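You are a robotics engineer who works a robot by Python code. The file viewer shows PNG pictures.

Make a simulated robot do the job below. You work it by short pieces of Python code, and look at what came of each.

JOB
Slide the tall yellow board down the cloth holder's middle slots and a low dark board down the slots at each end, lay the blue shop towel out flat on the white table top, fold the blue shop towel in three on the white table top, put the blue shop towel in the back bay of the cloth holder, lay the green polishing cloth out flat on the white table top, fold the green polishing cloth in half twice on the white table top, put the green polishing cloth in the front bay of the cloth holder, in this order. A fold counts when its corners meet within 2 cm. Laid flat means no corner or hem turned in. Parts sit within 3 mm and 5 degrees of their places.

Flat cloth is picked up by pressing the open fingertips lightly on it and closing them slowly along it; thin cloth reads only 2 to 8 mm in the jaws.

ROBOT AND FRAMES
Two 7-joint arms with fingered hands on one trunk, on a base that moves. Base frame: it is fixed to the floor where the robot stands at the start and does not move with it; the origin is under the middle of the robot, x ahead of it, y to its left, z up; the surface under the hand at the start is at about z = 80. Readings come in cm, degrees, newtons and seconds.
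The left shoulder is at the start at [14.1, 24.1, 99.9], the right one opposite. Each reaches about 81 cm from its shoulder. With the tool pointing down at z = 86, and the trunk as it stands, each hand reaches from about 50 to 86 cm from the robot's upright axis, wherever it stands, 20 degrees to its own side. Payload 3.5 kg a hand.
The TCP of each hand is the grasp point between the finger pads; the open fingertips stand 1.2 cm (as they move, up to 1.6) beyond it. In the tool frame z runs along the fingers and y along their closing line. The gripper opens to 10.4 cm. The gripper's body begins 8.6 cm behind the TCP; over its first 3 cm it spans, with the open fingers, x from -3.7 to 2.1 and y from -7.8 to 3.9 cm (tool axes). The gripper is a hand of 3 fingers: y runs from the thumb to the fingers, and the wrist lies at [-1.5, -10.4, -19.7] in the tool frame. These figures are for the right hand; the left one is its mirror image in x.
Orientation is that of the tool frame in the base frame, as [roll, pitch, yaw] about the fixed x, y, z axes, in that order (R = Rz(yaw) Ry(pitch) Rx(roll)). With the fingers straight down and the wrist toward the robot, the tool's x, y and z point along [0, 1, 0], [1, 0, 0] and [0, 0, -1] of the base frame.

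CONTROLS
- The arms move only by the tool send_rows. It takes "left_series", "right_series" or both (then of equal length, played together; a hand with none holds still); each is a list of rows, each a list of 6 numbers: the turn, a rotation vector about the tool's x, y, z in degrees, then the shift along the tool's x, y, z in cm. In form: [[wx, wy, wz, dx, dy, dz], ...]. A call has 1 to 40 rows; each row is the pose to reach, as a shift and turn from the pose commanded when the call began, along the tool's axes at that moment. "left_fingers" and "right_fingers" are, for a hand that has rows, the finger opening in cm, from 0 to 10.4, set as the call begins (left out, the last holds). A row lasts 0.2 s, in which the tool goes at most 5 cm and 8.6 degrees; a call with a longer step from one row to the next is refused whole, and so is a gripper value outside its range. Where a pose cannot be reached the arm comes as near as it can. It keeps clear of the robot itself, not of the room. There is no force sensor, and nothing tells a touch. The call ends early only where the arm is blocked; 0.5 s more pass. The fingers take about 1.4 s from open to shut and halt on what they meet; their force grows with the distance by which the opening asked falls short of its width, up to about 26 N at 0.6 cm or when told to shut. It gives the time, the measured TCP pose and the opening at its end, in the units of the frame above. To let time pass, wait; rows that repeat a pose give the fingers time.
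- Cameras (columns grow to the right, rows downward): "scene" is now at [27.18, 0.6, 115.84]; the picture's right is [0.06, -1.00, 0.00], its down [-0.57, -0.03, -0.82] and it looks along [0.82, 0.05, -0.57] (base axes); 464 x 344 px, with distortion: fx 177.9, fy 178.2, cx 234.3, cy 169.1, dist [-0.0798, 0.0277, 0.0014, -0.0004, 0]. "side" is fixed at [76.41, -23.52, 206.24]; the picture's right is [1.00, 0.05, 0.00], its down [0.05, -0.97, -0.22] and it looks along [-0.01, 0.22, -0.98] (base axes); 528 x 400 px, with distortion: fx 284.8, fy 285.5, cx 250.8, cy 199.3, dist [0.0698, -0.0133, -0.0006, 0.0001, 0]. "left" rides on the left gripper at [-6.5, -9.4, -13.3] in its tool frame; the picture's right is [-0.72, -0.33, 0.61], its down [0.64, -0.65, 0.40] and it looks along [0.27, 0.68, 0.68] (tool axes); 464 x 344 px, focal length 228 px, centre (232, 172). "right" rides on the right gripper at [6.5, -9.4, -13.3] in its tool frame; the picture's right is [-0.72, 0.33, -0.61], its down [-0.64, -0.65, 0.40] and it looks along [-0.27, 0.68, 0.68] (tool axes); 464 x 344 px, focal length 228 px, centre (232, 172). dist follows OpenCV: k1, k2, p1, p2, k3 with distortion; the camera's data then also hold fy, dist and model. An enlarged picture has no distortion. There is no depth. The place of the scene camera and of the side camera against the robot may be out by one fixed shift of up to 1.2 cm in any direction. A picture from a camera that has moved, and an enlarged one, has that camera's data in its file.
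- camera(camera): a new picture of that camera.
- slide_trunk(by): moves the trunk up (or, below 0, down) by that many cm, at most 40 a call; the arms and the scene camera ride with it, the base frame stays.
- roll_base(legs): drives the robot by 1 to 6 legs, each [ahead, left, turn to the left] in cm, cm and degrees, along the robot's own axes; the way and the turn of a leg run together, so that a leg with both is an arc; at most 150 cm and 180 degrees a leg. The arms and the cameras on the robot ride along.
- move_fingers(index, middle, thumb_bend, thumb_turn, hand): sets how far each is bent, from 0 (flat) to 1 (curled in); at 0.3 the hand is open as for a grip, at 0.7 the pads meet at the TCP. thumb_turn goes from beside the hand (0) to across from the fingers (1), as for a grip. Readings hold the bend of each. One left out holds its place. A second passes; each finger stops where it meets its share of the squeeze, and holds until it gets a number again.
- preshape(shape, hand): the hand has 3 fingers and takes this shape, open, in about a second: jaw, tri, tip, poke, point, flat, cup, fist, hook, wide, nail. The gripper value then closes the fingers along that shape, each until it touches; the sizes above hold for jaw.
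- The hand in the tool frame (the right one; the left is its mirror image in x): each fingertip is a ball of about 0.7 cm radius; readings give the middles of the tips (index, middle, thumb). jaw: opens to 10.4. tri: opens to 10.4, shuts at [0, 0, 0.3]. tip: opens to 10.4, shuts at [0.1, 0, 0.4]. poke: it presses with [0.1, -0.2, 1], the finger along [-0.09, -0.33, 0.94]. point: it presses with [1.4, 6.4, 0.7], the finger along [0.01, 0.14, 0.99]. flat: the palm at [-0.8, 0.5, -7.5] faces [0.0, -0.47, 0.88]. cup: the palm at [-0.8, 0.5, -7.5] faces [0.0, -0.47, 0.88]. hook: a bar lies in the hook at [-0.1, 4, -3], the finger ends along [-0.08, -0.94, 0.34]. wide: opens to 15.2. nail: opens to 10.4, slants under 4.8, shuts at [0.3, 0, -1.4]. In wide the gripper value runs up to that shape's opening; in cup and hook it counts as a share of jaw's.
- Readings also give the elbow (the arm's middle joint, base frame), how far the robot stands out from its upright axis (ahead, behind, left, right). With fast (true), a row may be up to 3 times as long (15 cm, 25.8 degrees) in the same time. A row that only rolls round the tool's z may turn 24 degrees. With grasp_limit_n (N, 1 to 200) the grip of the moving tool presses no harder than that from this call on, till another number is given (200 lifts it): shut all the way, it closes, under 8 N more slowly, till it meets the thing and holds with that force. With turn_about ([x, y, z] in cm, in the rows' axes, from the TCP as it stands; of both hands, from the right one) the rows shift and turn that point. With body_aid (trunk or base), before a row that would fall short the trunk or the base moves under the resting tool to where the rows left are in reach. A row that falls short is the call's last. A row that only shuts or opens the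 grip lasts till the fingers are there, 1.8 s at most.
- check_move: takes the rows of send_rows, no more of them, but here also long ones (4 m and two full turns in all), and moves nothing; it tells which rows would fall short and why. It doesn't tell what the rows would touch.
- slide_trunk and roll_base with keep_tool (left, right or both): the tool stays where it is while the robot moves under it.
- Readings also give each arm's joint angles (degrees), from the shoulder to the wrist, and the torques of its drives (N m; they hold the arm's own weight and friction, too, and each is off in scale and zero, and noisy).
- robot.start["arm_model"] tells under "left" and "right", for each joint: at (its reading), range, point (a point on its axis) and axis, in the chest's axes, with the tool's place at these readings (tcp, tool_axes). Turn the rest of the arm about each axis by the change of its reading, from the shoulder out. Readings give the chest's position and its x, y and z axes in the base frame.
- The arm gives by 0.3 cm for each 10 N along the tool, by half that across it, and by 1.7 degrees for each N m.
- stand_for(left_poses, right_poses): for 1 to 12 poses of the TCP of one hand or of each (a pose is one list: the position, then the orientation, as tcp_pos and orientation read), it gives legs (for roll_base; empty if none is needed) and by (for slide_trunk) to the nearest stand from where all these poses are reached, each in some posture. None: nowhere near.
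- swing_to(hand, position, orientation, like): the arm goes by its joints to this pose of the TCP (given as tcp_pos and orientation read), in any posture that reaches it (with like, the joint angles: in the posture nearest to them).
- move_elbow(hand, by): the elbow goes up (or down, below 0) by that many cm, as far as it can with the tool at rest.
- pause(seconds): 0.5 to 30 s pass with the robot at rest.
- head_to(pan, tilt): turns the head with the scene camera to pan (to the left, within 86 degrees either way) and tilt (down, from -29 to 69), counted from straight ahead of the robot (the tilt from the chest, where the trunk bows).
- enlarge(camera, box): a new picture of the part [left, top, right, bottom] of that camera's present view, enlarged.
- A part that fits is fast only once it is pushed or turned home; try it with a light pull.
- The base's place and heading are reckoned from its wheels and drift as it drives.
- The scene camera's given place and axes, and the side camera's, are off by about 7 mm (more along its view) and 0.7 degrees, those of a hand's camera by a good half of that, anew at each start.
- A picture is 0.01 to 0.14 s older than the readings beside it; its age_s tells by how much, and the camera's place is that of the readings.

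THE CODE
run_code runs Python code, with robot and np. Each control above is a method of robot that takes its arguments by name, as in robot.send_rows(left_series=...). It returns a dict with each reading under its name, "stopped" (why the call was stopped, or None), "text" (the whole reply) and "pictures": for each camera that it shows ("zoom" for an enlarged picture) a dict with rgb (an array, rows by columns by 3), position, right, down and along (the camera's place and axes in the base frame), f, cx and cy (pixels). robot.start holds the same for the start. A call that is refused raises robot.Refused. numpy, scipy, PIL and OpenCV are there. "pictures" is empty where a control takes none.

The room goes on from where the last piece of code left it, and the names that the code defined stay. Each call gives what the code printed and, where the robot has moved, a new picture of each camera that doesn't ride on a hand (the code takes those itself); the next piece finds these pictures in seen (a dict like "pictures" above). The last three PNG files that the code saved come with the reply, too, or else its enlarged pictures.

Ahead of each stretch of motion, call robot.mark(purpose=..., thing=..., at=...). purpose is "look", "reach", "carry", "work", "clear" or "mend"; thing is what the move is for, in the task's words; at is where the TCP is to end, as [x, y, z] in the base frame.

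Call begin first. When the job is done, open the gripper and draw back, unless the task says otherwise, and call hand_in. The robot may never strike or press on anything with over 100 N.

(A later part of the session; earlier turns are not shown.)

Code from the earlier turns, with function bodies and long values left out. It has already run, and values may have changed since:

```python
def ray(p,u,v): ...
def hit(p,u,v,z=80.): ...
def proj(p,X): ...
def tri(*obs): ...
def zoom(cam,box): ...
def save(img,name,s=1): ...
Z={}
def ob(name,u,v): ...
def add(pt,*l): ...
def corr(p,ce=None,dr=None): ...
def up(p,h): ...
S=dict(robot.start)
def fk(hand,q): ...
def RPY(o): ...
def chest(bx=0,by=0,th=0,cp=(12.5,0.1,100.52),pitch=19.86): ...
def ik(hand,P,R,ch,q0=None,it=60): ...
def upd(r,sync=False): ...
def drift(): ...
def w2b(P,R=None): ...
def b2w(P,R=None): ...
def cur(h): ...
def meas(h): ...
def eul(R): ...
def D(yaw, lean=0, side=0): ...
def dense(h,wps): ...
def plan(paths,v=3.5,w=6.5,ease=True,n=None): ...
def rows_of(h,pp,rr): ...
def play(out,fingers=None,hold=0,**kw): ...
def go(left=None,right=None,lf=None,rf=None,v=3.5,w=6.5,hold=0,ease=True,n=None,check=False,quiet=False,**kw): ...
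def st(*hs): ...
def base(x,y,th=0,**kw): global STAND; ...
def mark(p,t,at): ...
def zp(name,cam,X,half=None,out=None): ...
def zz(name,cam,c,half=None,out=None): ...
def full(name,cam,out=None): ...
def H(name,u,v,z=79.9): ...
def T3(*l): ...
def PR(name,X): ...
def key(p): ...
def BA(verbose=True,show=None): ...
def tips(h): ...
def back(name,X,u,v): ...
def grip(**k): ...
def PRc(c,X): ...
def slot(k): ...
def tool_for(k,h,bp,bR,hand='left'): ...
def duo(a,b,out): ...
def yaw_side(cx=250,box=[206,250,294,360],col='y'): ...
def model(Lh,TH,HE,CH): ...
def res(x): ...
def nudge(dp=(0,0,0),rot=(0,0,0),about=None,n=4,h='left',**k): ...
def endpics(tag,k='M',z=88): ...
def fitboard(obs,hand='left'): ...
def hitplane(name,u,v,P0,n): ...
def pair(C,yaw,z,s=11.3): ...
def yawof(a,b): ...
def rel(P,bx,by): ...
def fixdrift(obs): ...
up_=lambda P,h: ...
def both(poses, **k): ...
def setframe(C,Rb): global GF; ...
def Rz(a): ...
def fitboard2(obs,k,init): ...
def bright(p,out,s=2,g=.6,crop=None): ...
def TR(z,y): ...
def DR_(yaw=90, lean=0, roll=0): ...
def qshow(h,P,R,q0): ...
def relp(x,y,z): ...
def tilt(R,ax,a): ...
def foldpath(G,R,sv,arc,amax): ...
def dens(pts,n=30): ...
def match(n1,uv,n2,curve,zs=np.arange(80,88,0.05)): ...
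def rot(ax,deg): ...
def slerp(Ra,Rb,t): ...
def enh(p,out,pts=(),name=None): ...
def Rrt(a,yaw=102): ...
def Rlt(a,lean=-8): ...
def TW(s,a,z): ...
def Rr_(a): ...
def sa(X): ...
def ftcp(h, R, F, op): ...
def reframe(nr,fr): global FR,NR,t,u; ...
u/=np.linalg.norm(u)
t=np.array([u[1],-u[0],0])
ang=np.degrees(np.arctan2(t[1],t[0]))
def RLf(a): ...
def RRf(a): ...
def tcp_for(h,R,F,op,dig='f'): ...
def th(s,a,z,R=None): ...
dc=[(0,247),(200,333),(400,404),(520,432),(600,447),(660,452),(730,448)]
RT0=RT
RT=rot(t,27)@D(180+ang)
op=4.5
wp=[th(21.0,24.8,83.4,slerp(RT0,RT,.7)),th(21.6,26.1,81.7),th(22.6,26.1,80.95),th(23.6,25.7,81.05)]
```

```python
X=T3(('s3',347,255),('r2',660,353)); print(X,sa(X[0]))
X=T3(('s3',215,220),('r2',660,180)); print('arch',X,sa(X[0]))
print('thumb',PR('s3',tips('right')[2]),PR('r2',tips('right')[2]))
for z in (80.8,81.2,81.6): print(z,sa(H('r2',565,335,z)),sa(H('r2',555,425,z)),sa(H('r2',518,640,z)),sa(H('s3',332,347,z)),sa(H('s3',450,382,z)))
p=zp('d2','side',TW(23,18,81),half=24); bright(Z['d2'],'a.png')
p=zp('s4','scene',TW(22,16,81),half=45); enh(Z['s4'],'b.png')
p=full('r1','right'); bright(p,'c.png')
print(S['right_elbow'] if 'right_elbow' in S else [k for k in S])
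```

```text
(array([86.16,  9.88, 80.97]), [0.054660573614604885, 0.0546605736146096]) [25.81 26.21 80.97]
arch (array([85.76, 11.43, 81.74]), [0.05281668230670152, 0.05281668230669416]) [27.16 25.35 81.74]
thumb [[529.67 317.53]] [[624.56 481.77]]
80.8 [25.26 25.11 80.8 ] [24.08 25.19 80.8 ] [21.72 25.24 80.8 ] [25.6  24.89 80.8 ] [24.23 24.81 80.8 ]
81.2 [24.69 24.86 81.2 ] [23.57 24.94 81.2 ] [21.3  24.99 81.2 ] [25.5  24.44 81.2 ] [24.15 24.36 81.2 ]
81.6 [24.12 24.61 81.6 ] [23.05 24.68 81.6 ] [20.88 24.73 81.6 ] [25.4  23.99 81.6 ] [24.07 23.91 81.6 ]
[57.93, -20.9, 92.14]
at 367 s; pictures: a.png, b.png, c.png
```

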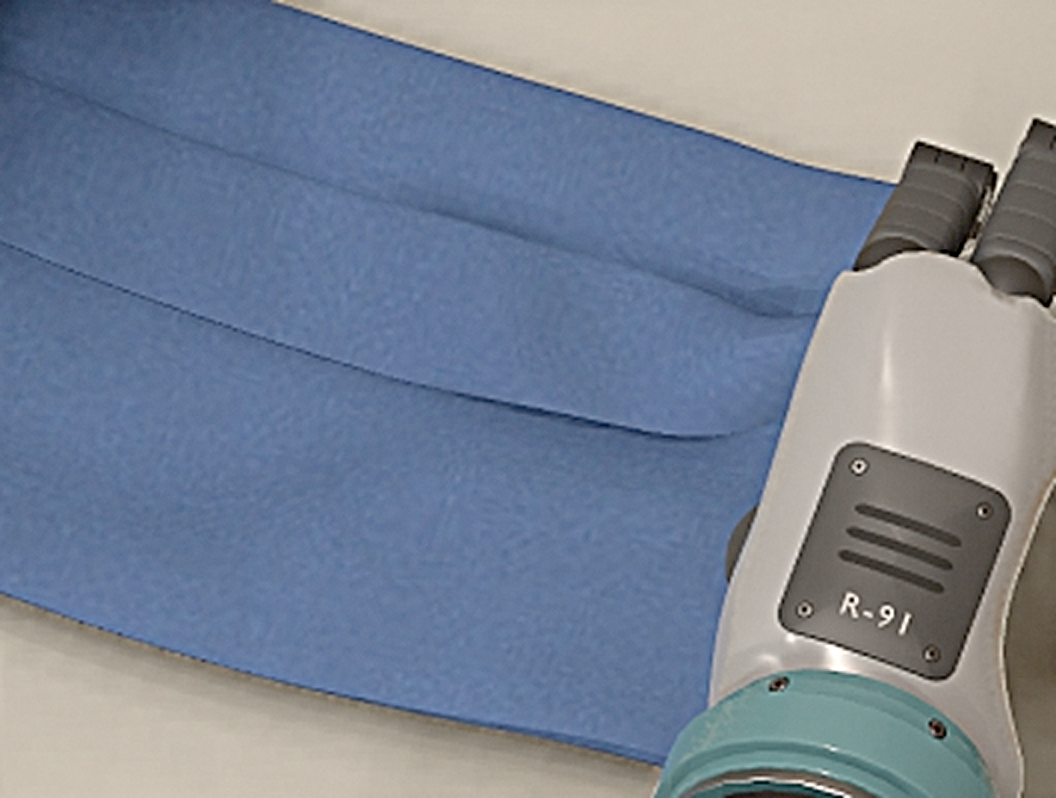

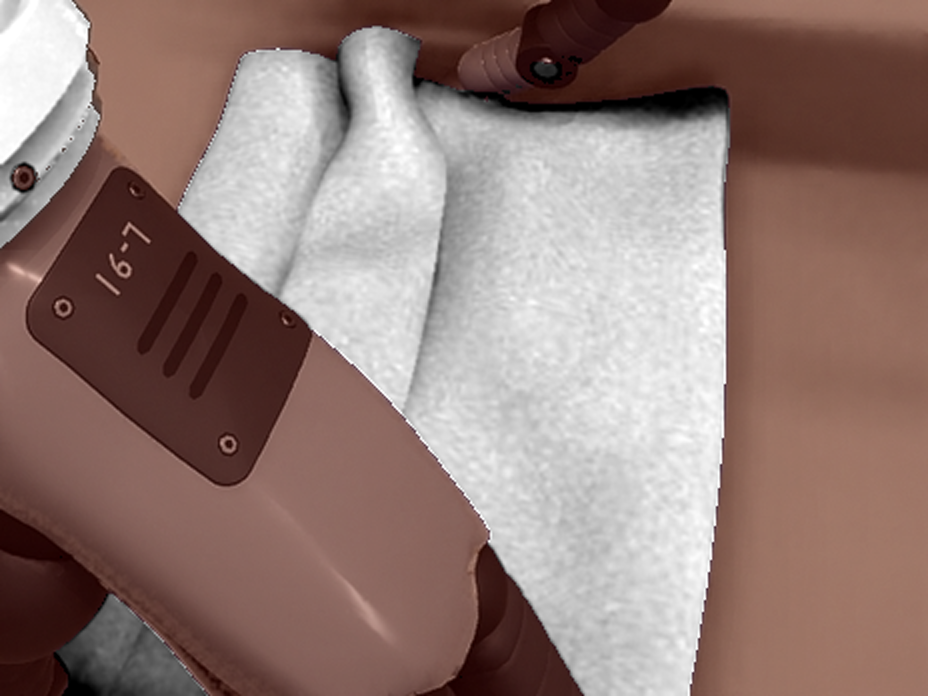

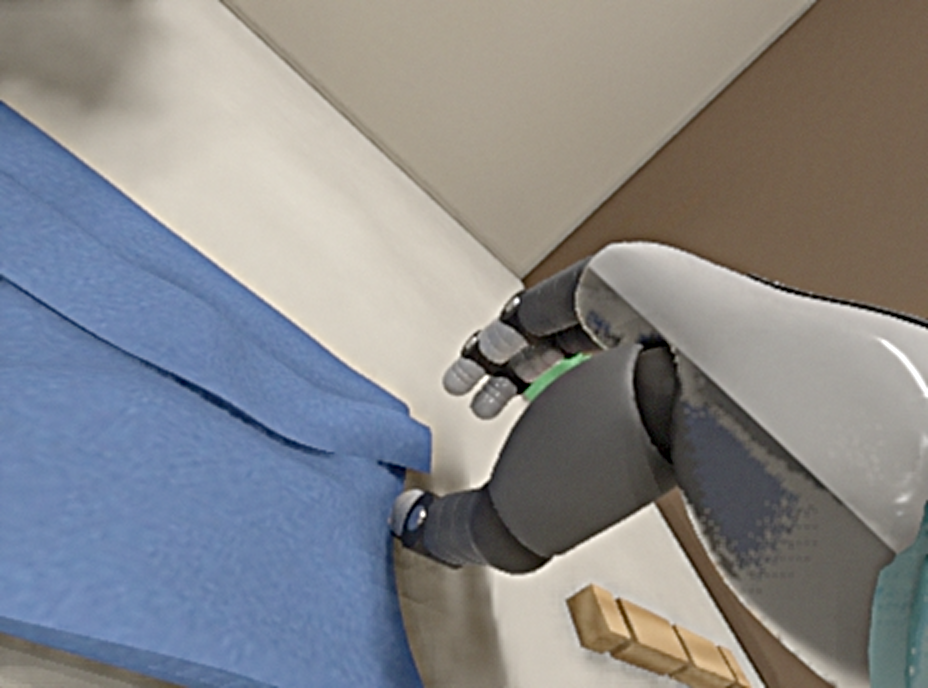

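```python
T=tips('right')
p=zp('r3','right',T[2],half=30); bright(Z['r3'],'a.png')
p=zp('s5','scene',T[2],half=10); bright(Z['s5'],'b.png')
print(PR('r3',T[2]),PR('s5',T[2]))
for i in (0,1): print(PR('r2',T[i]),PR('s3',T[i]))
X=T3(('s3',508,338),('r2',583,490)); print(X,sa(X[0]),sa(T[2]))
```

```text
[[460.1  348.28]] [[453.69 344.42]]
[[780.12 -30.22]] [[58.47 63.74]]
[[887.71  61.79]] [[101.16 -23.11]]
(array([85.11,  8.11, 80.71]), [0.0744268630109227, 0.07442686301089409]) [23.8  25.76 80.71] [23.61 25.82 81.12]
at 367 s; pictures: a.png, b.png
```

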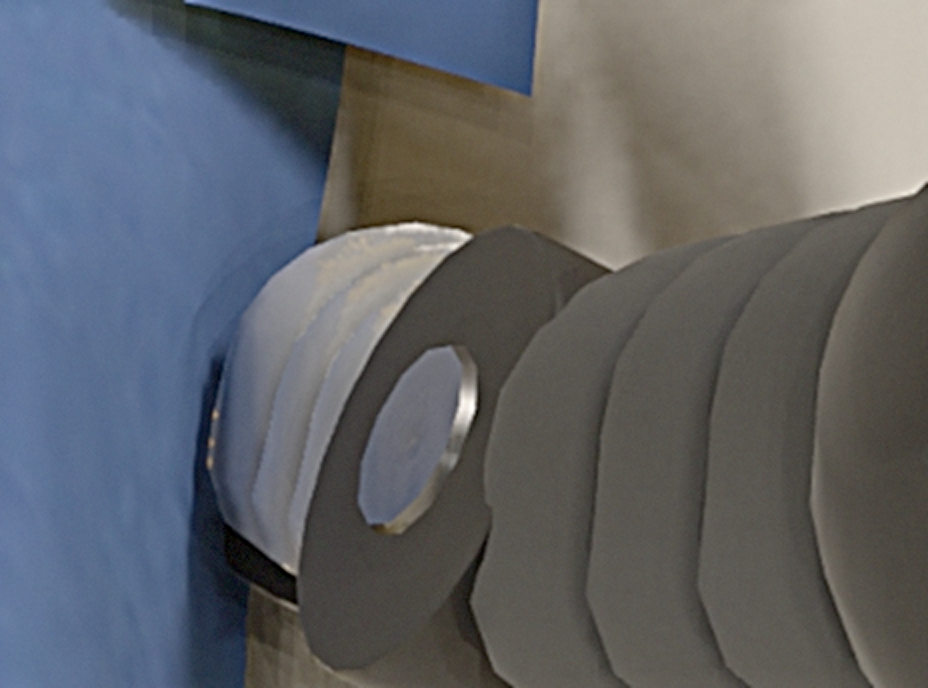

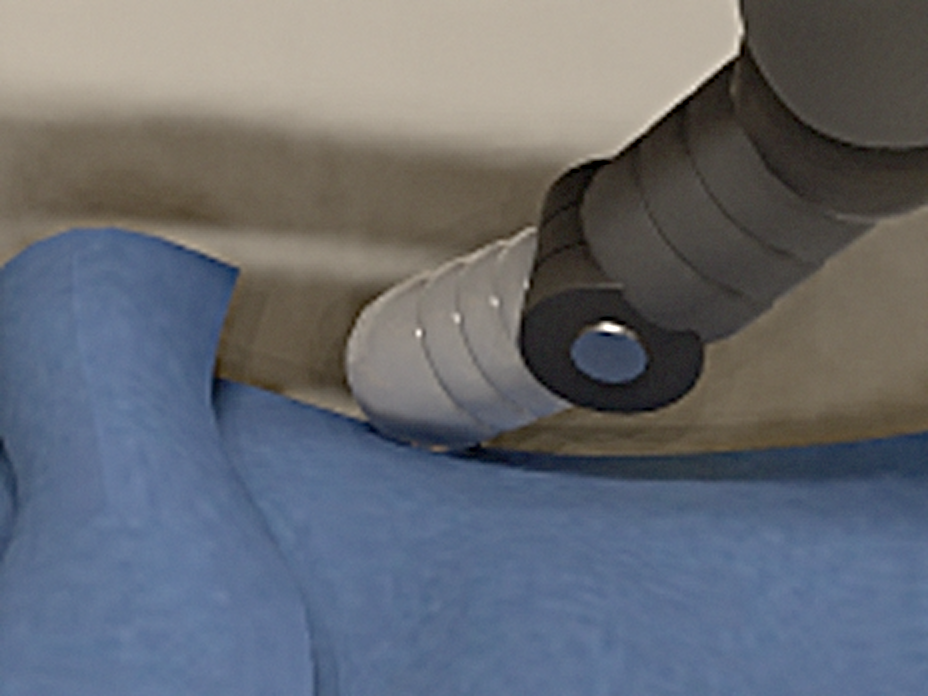

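```python
wp=[th(23.6,26.4,81.25),th(23.8,26.6,80.8)]
mark('mend','blue shop towel',wp[-1][0])
r=go(right=wp,v=0.8,ease=False)
T=tips('right');print([sa(x) for x in T])
p=zp('r3','right',T[2]+u*1.2,half=42); bright(Z['r3'],'a.png')
p=zp('s5','scene',T[2]+u*1.2,half=12); bright(Z['s5'],'b.png')
```

```text
right t 367.9 [86.63 10.45 82.59] [153.3  -0.1 162.2] err [-0.09  0.13  0.17] [-0.25  0.19  0.27] w 4.54 q [ 91  26 -65  68 112 -49 -49] elb [ 58. -20.  92.]
[array([29.3 , 25.85, 83.5 ]), array([29.37, 27.57, 83.48]), array([23.91, 26.41, 80.98])]
at 368 s; pictures: scene, side, a.png, b.png
```

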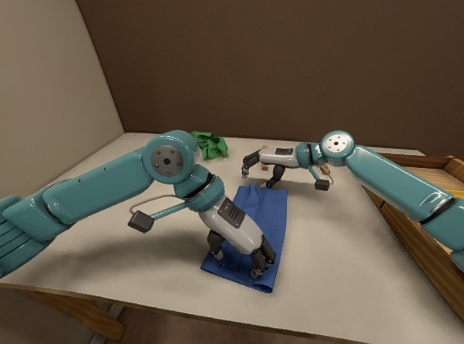

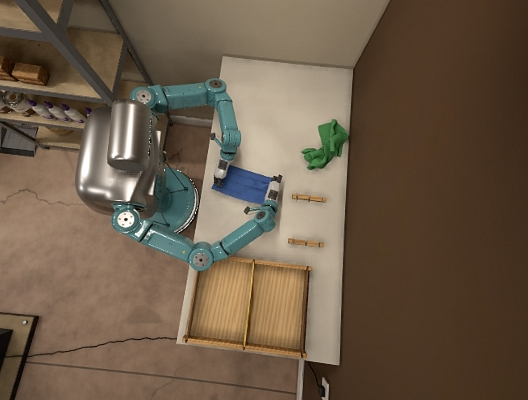

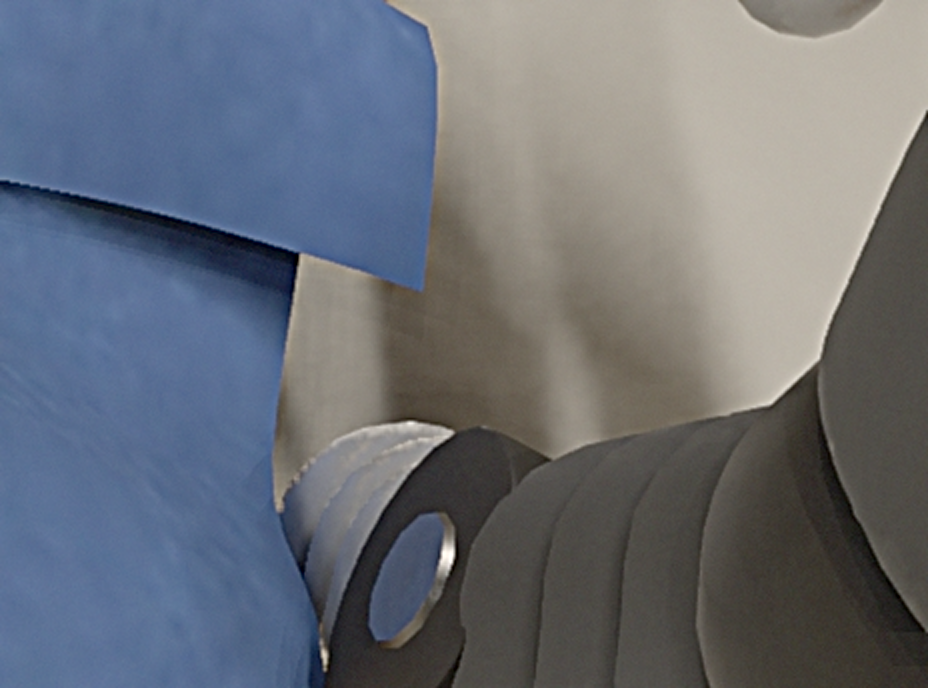

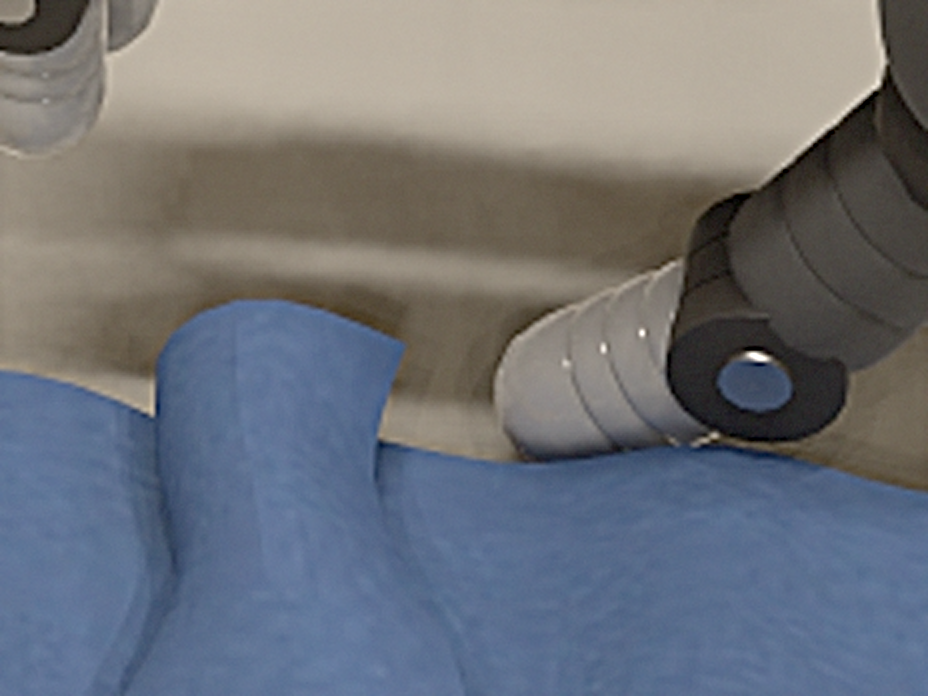

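```python
Xc=T3(('s5',405,343),('r3',423,291))[0]; Xt=T3(('s5',575,398),('r3',388,535))[0]; Xa=T3(('s5',255,300),('r3',436,70))[0]
print(sa(Xc),sa(Xt),sa(Xc-Xt+T[2]),'arch',sa(Xa-Xt+T[2]))
```

```text
[25.66 26.24 80.88] [24.02 26.61 80.41] [25.55 26.04 81.45] arch [26.91 25.42 82.06]
at 368 s; pictures: none, as the robot has not moved
```

```python
wp=[th(25.0,26.4,80.8),th(25.5,26.1,81.3)]
mark('mend','blue shop towel',wp[-1][0])
r=go(right=wp,v=0.7,ease=False)
T=tips('right');print([sa(x) for x in T])
p=zp('r3','right',T[2]+u*1.2,half=42); bright(Z['r3'],'a.png')
p=zp('s5','scene',T[2]+u*0.5,half=12); bright(Z['s5'],'b.png')
```

```text
right t 369.0 [86.65 12.13 83.  ] [153.3   0.  162.2] err [-0.12  0.04  0.08] [-0.29  0.09  0.27] w 4.46 q [ 92  24 -66  68 111 -48 -47] elb [ 59. -19.  92.]
[array([30.91, 25.35, 83.91]), array([30.98, 27.07, 83.9 ]), array([25.5 , 26.11, 81.3 ])]
at 369 s; pictures: scene, side, a.png, b.png
```

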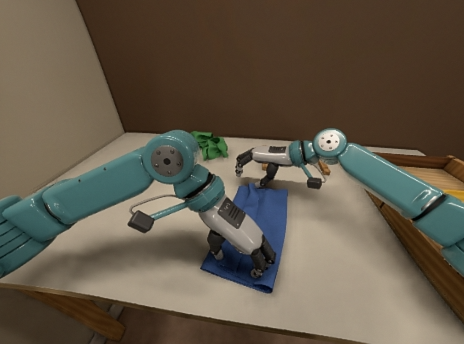

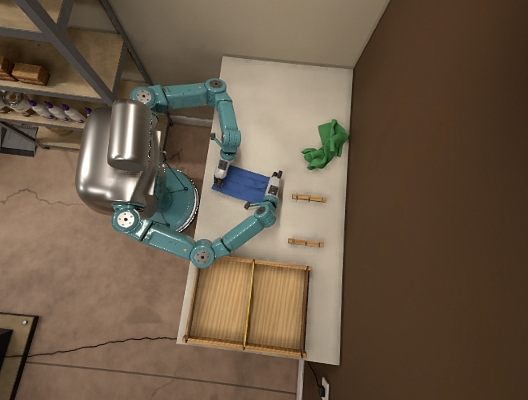

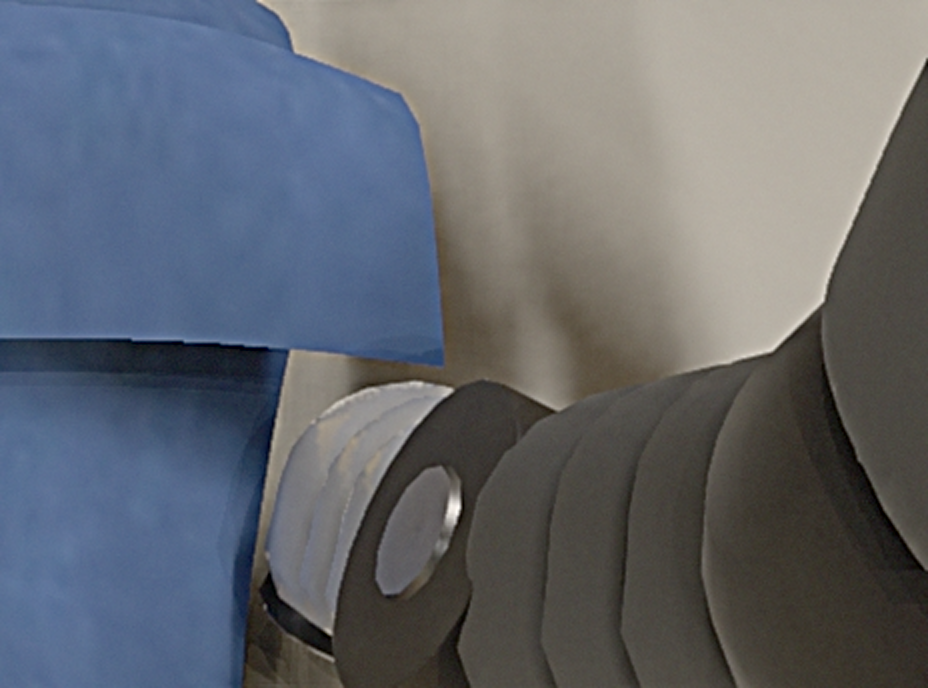

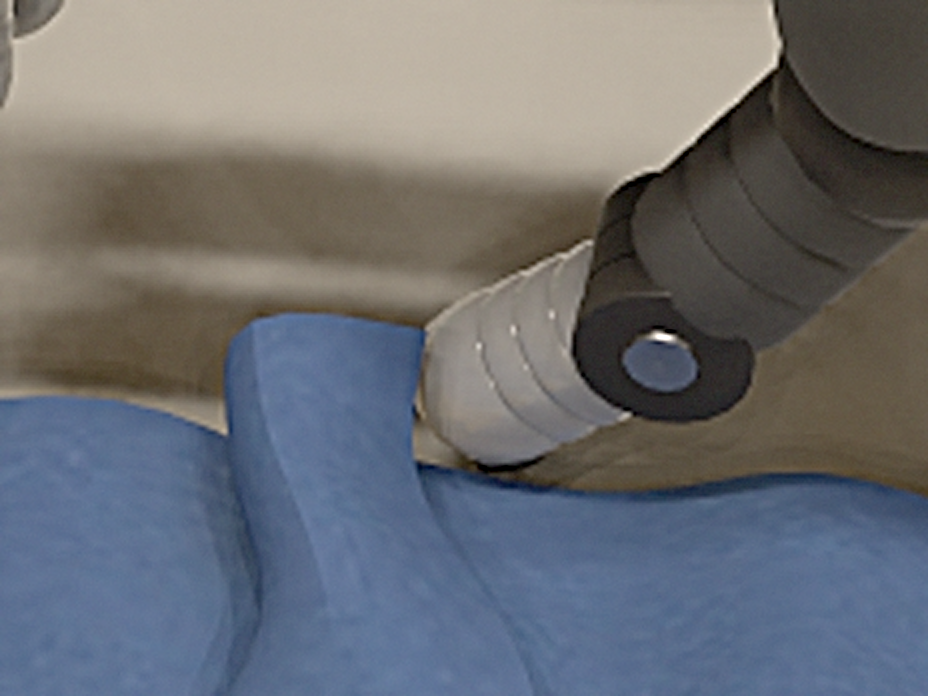

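```python
wp=[th(25.5,25.8,82.55)]
mark('mend','blue shop towel',wp[-1][0])
r=go(right=wp,v=0.6,ease=False)
T=tips('right');print([sa(x) for x in T])
p=zp('r3','right',T[2]+u*0.5-t*1,half=55); bright(Z['r3'],'a.png')
p=zp('s5','scene',T[2]+u*0.5-t*1,half=14); bright(Z['s5'],'b.png')
```

```text
right t 370.3 [86.35 12.14 84.21] [153.3   0.  162.2] err [-0.13 -0.05  0.04] [-0.29  0.09  0.27] w 4.62 q [ 93  25 -66  69 110 -48 -45] elb [ 59. -20.  93.]
[array([30.82, 25.07, 85.12]), array([30.89, 26.79, 85.11]), array([25.36, 25.71, 82.53])]
at 370 s; pictures: scene, side, a.png, b.png
```

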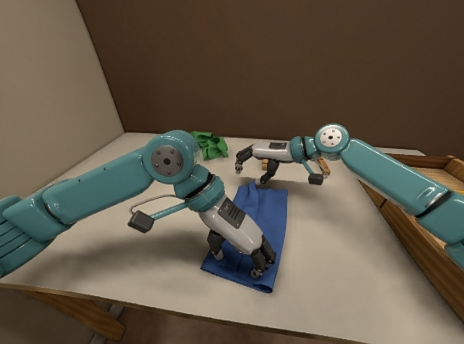

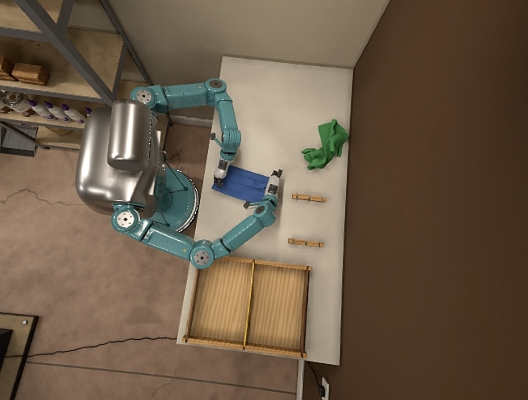

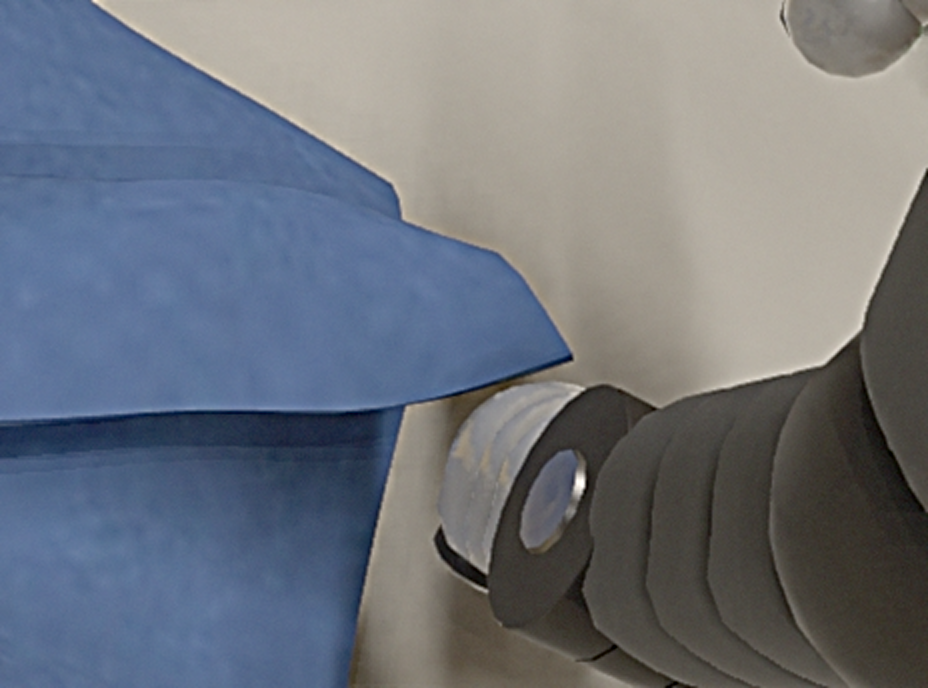

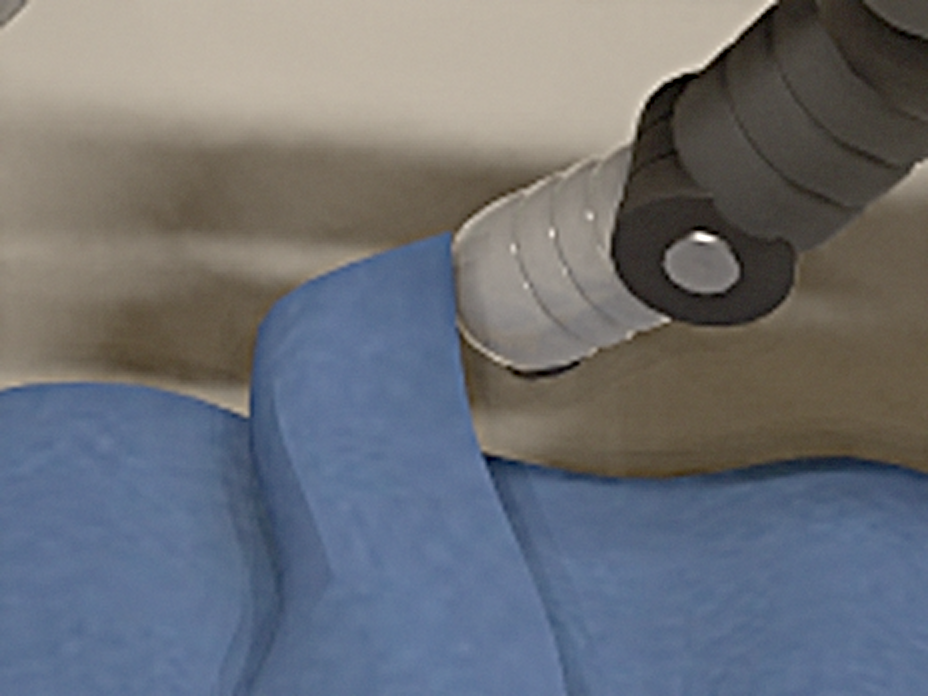

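```python
wp=[th(26.2,25.3,83.6)]
mark('mend','blue shop towel',wp[-1][0])
r=go(right=wp,v=0.6,ease=False)
T=tips('right');print([sa(x) for x in T])
p=zp('r3','right',T[2]+u*0.5-t*2-[0,0,1],half=75); bright(Z['r3'],'a.png')
p=zp('s5','scene',T[2]+u*0.5-t*1-[0,0,1],half=16); bright(Z['s5'],'b.png')
```

```text
right t 371.1 [85.96 13.15 85.25] [153.3  -0.1 162. ] err [-0.27  0.15  0.03] [-0.25  0.19  0.07] w 4.62 q [ 94  24 -66  70 109 -48 -43] elb [ 59. -19.  94.]
[array([31.66, 24.39, 86.16]), array([31.73, 26.11, 86.14]), array([26.21, 25.01, 83.57])]
at 371 s; pictures: scene, side, a.png, b.png
```

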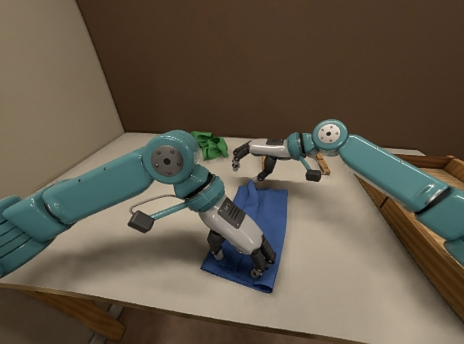

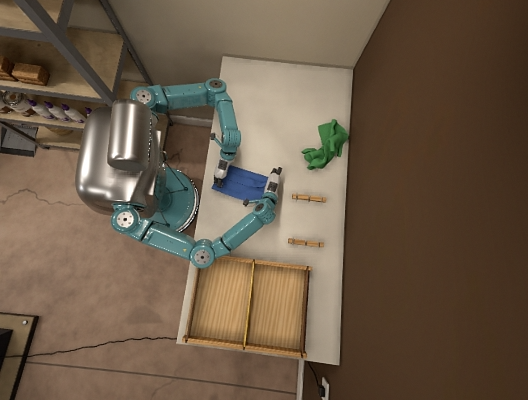

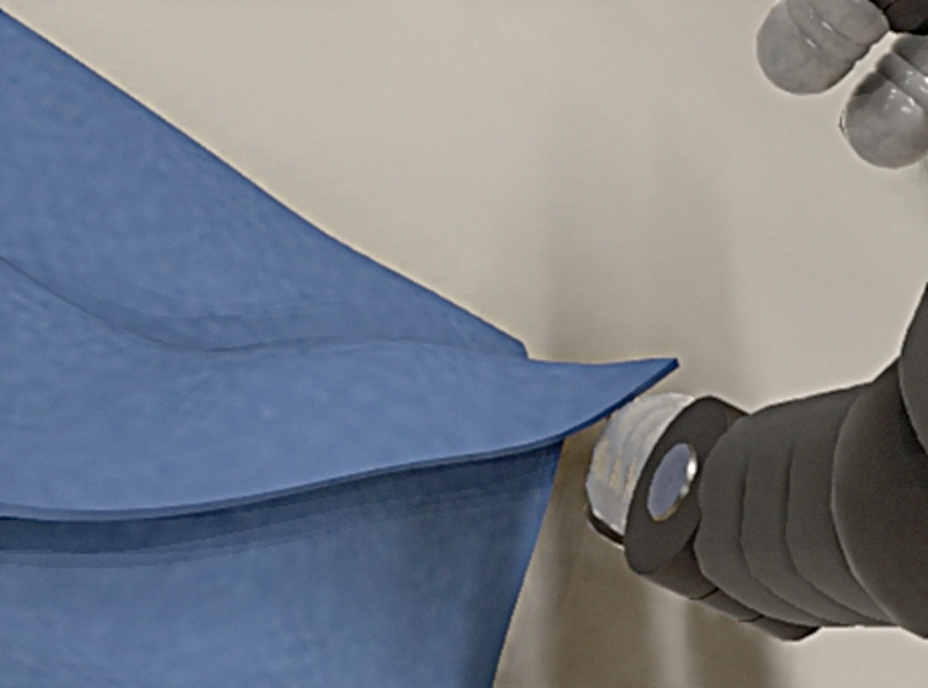

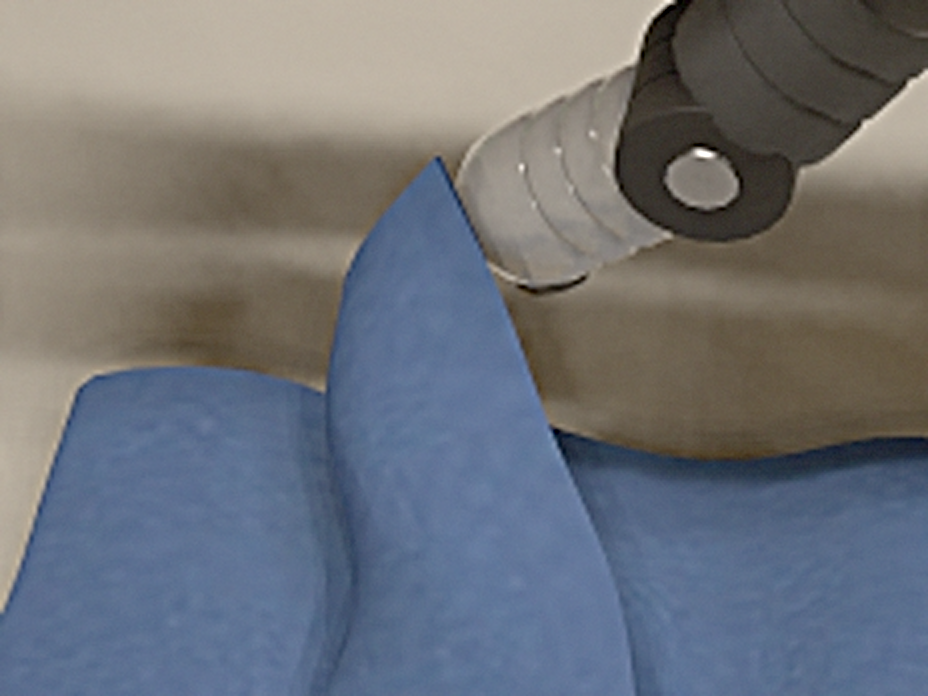

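```python
wp=[th(27.0,25.0,83.4),th(27.9,24.6,82.8)]
mark('mend','blue shop towel',wp[-1][0])
r=go(right=wp,v=0.7,ease=False)
T=tips('right');print([sa(x) for x in T])
p=zp('r3','right',T[2]-t*2-[0,0,1],half=75); bright(Z['r3'],'a.png')
p=zp('s5','scene',T[2]-t*1-[0,0,0.5],half=16); bright(Z['s5'],'b.png')
```

```text
right t 372.0 [86.11 14.87 84.52] [153.3  -0.2 162.2] err [0.02 0.03 0.1 ] [-0.22  0.28  0.27] w 4.62 q [ 94  22 -67  70 108 -47 -42] elb [ 59. -18.  93.]
[array([33.34, 23.99, 85.43]), array([33.41, 25.71, 85.41]), array([27.89, 24.63, 82.84])]
at 372 s; pictures: scene, side, a.png, b.png
```

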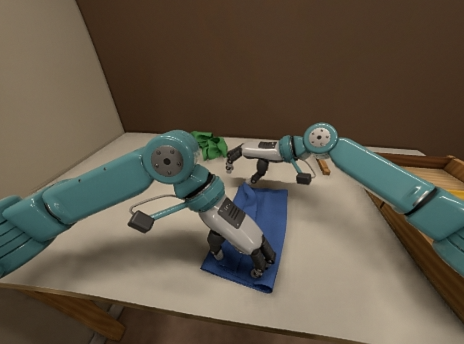

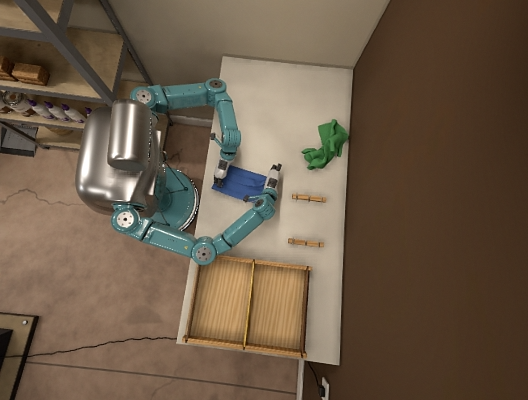

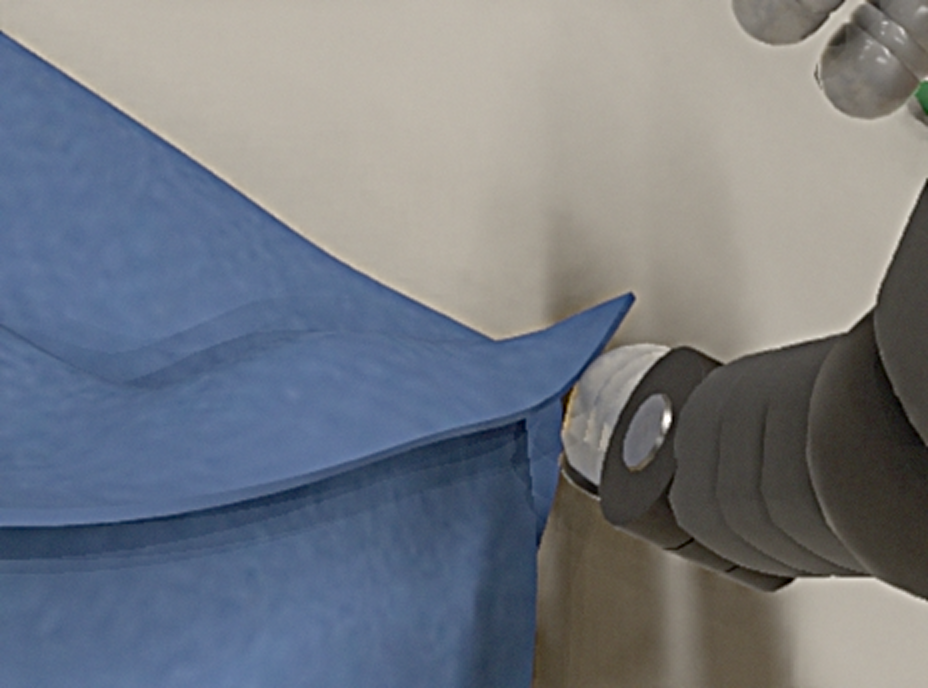

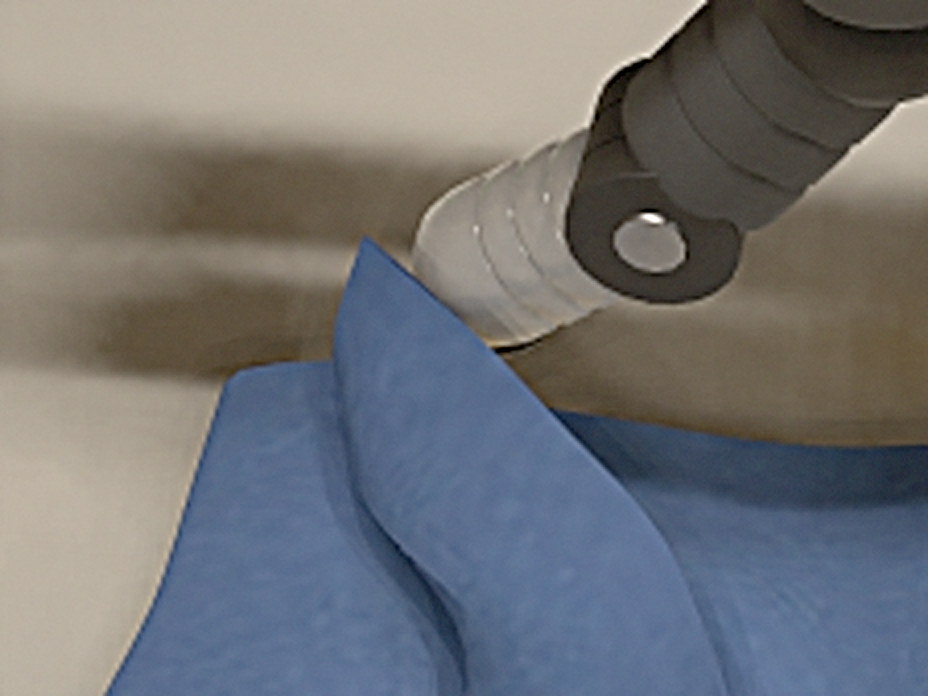

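```python
wp=[th(27.8,24.4,81.9),th(27.3,23.2,81.55),th(26.9,22.2,81.55)]
mark('mend','blue shop towel',wp[-1][0])
r=go(right=wp,v=0.8,ease=False)
T=tips('right');print([sa(x) for x in T])
p=zp('r3','right',T[2]-t*1,half=85); bright(Z['r3'],'a.png')
p=zp('s5','scene',T[2]-t*1,half=20); bright(Z['s5'],'b.png')
```

```text
right t 373.4 [83.47 14.66 83.15] [153.3   0.1 162. ] err [-0.03  0.02 -0.02] [-0.32 -0.    0.07] w 4.62 q [ 93  27 -70  79 106 -42 -37] elb [ 59. -21.  92.]
[array([32.32, 21.55, 84.06]), array([32.39, 23.27, 84.05]), array([26.86, 22.18, 81.47])]
at 373 s; pictures: scene, side, a.png, b.png
```

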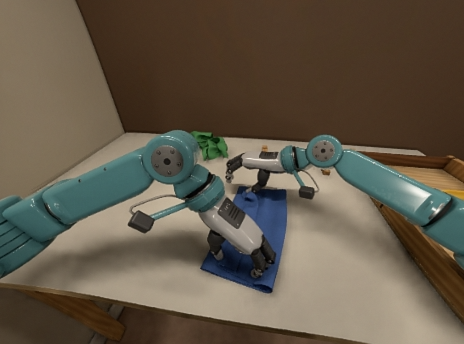

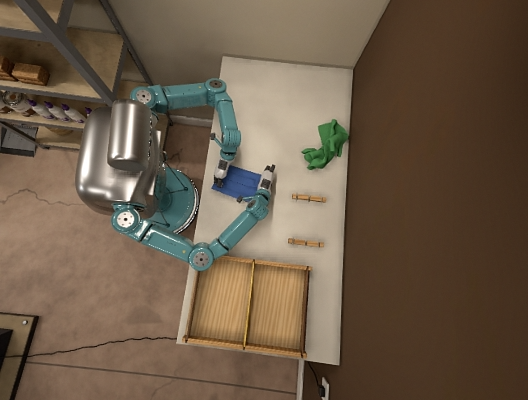

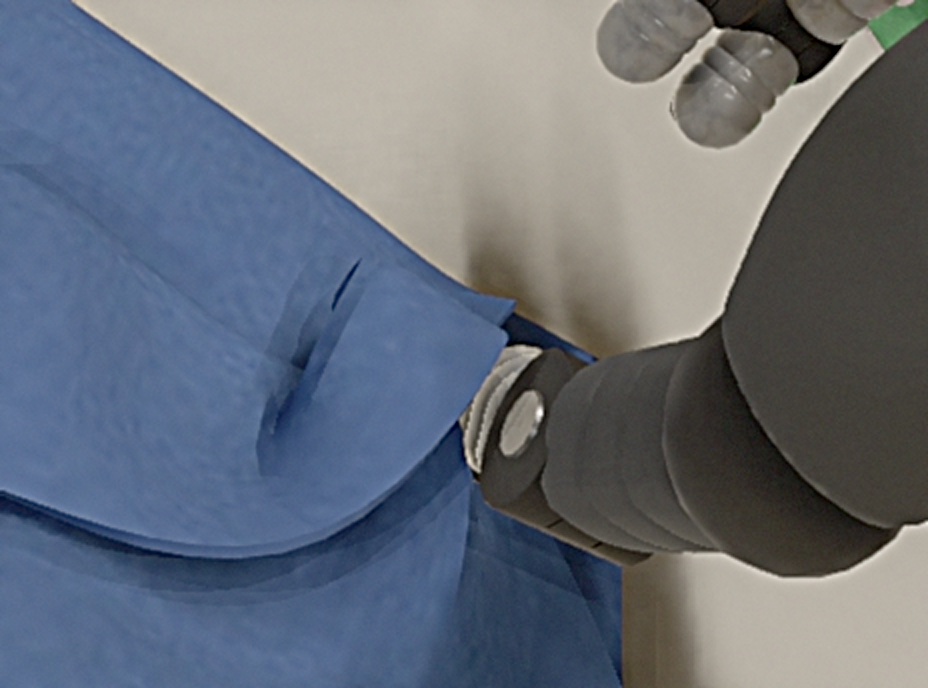

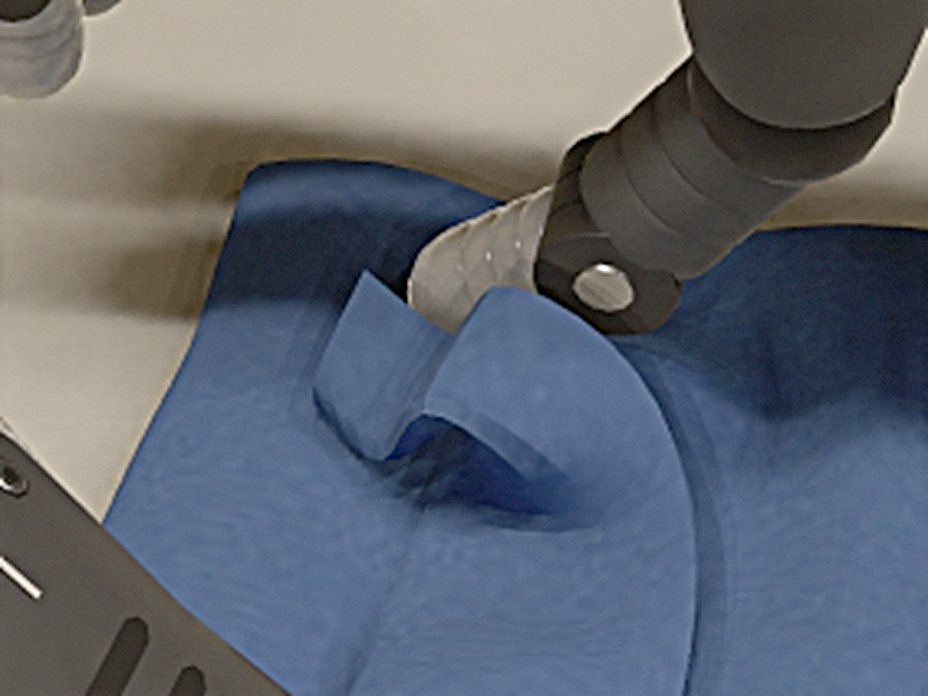

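```python
wp=[th(27.3,23.2,81.7),th(27.8,24.4,82.2),th(28.0,24.9,83.0)]
mark('mend','blue shop towel',wp[-1][0])
r=go(right=wp,v=0.9,ease=False)
T=tips('right');print([sa(x) for x in T])
p=zp('r3','right',T[2]-t*1,half=75); bright(Z['r3'],'a.png')
p=zp('s5','scene',T[2]-t*1,half=17); bright(Z['s5'],'b.png')
```

```text
right t 374.5 [86.31 14.82 84.58] [153.3   0.  162. ] err [-0.1  -0.02 -0.04] [-0.29  0.09  0.07] w 4.62 q [ 94  22 -67  68 108 -47 -43] elb [ 59. -18.  94.]
[array([33.36, 24.2 , 85.49]), array([33.42, 25.92, 85.48]), array([27.9 , 24.83, 82.9 ])]
at 375 s; pictures: scene, side, a.png, b.png
```

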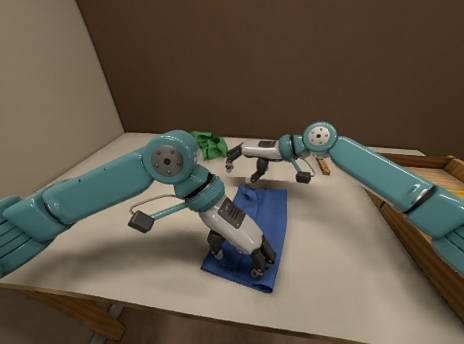

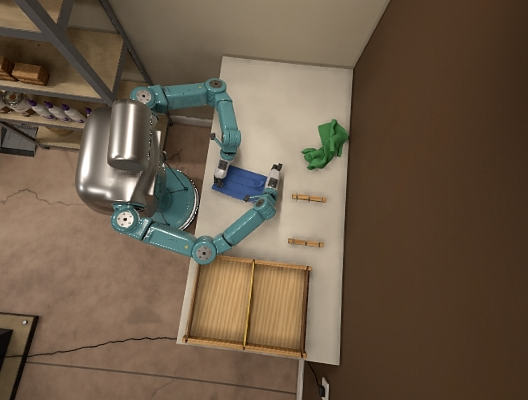

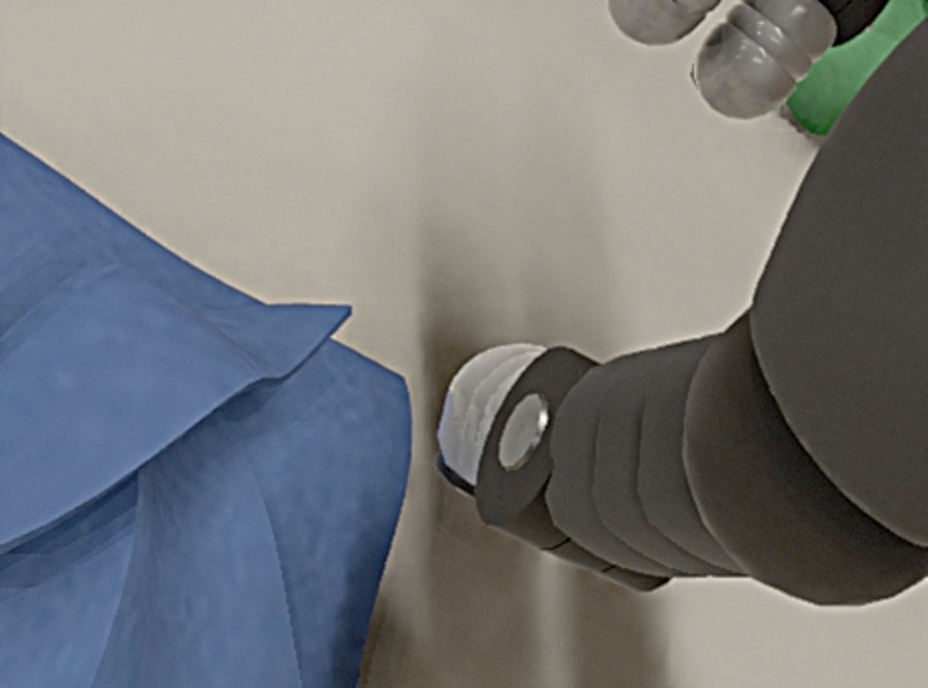

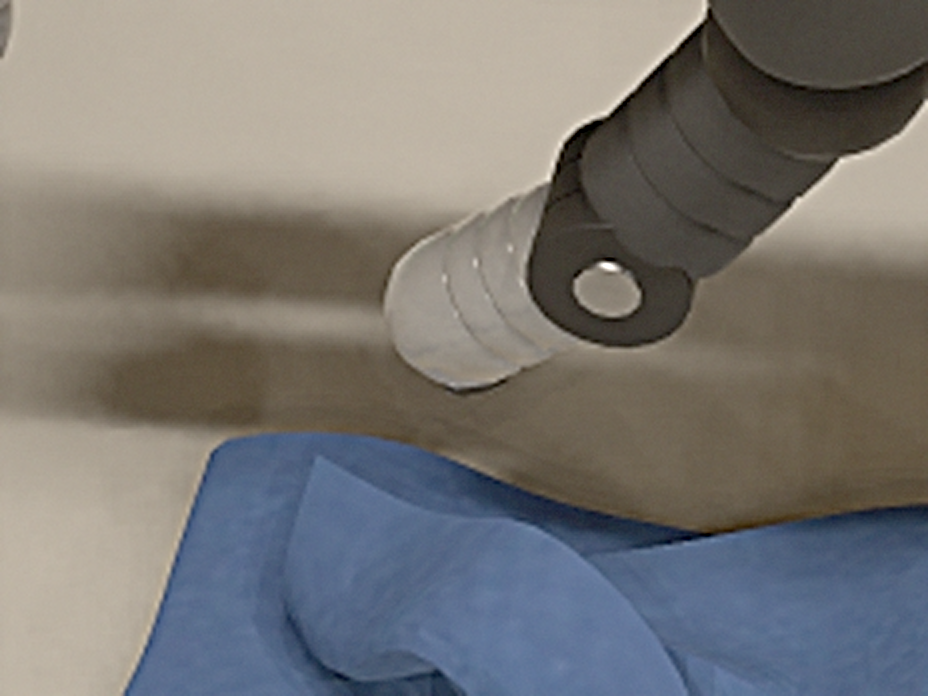

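```python
p=zp('r4','right',TW(26,20,82),half=130); enh(Z['r4'],'a.png')
p=zp('s6','scene',TW(25,20,82),half=24); enh(Z['s6'],'b.png')
p=zp('l4','left',TW(27,21,82),half=50); bright(Z['l4'],'c.png')
X=T3(('s5',318,457),('r3',351,308)); print(X,sa(X[0]))
X=T3(('s5',455,315),('r3',515,415)); print('thumb',X,sa(X[0]),sa(T[2]))
```

```text
(array([84.22, 13.89, 81.66]), [0.15422146924272306, 0.1542214692427349]) [29.02 23.12 81.66]
thumb (array([85.86, 12.53, 82.37]), [0.09042247743212031, 0.09042247743209499]) [28.23 25.1  82.37] [27.9  24.83 82.9 ]
at 375 s; pictures: a.png, b.png, c.png
```

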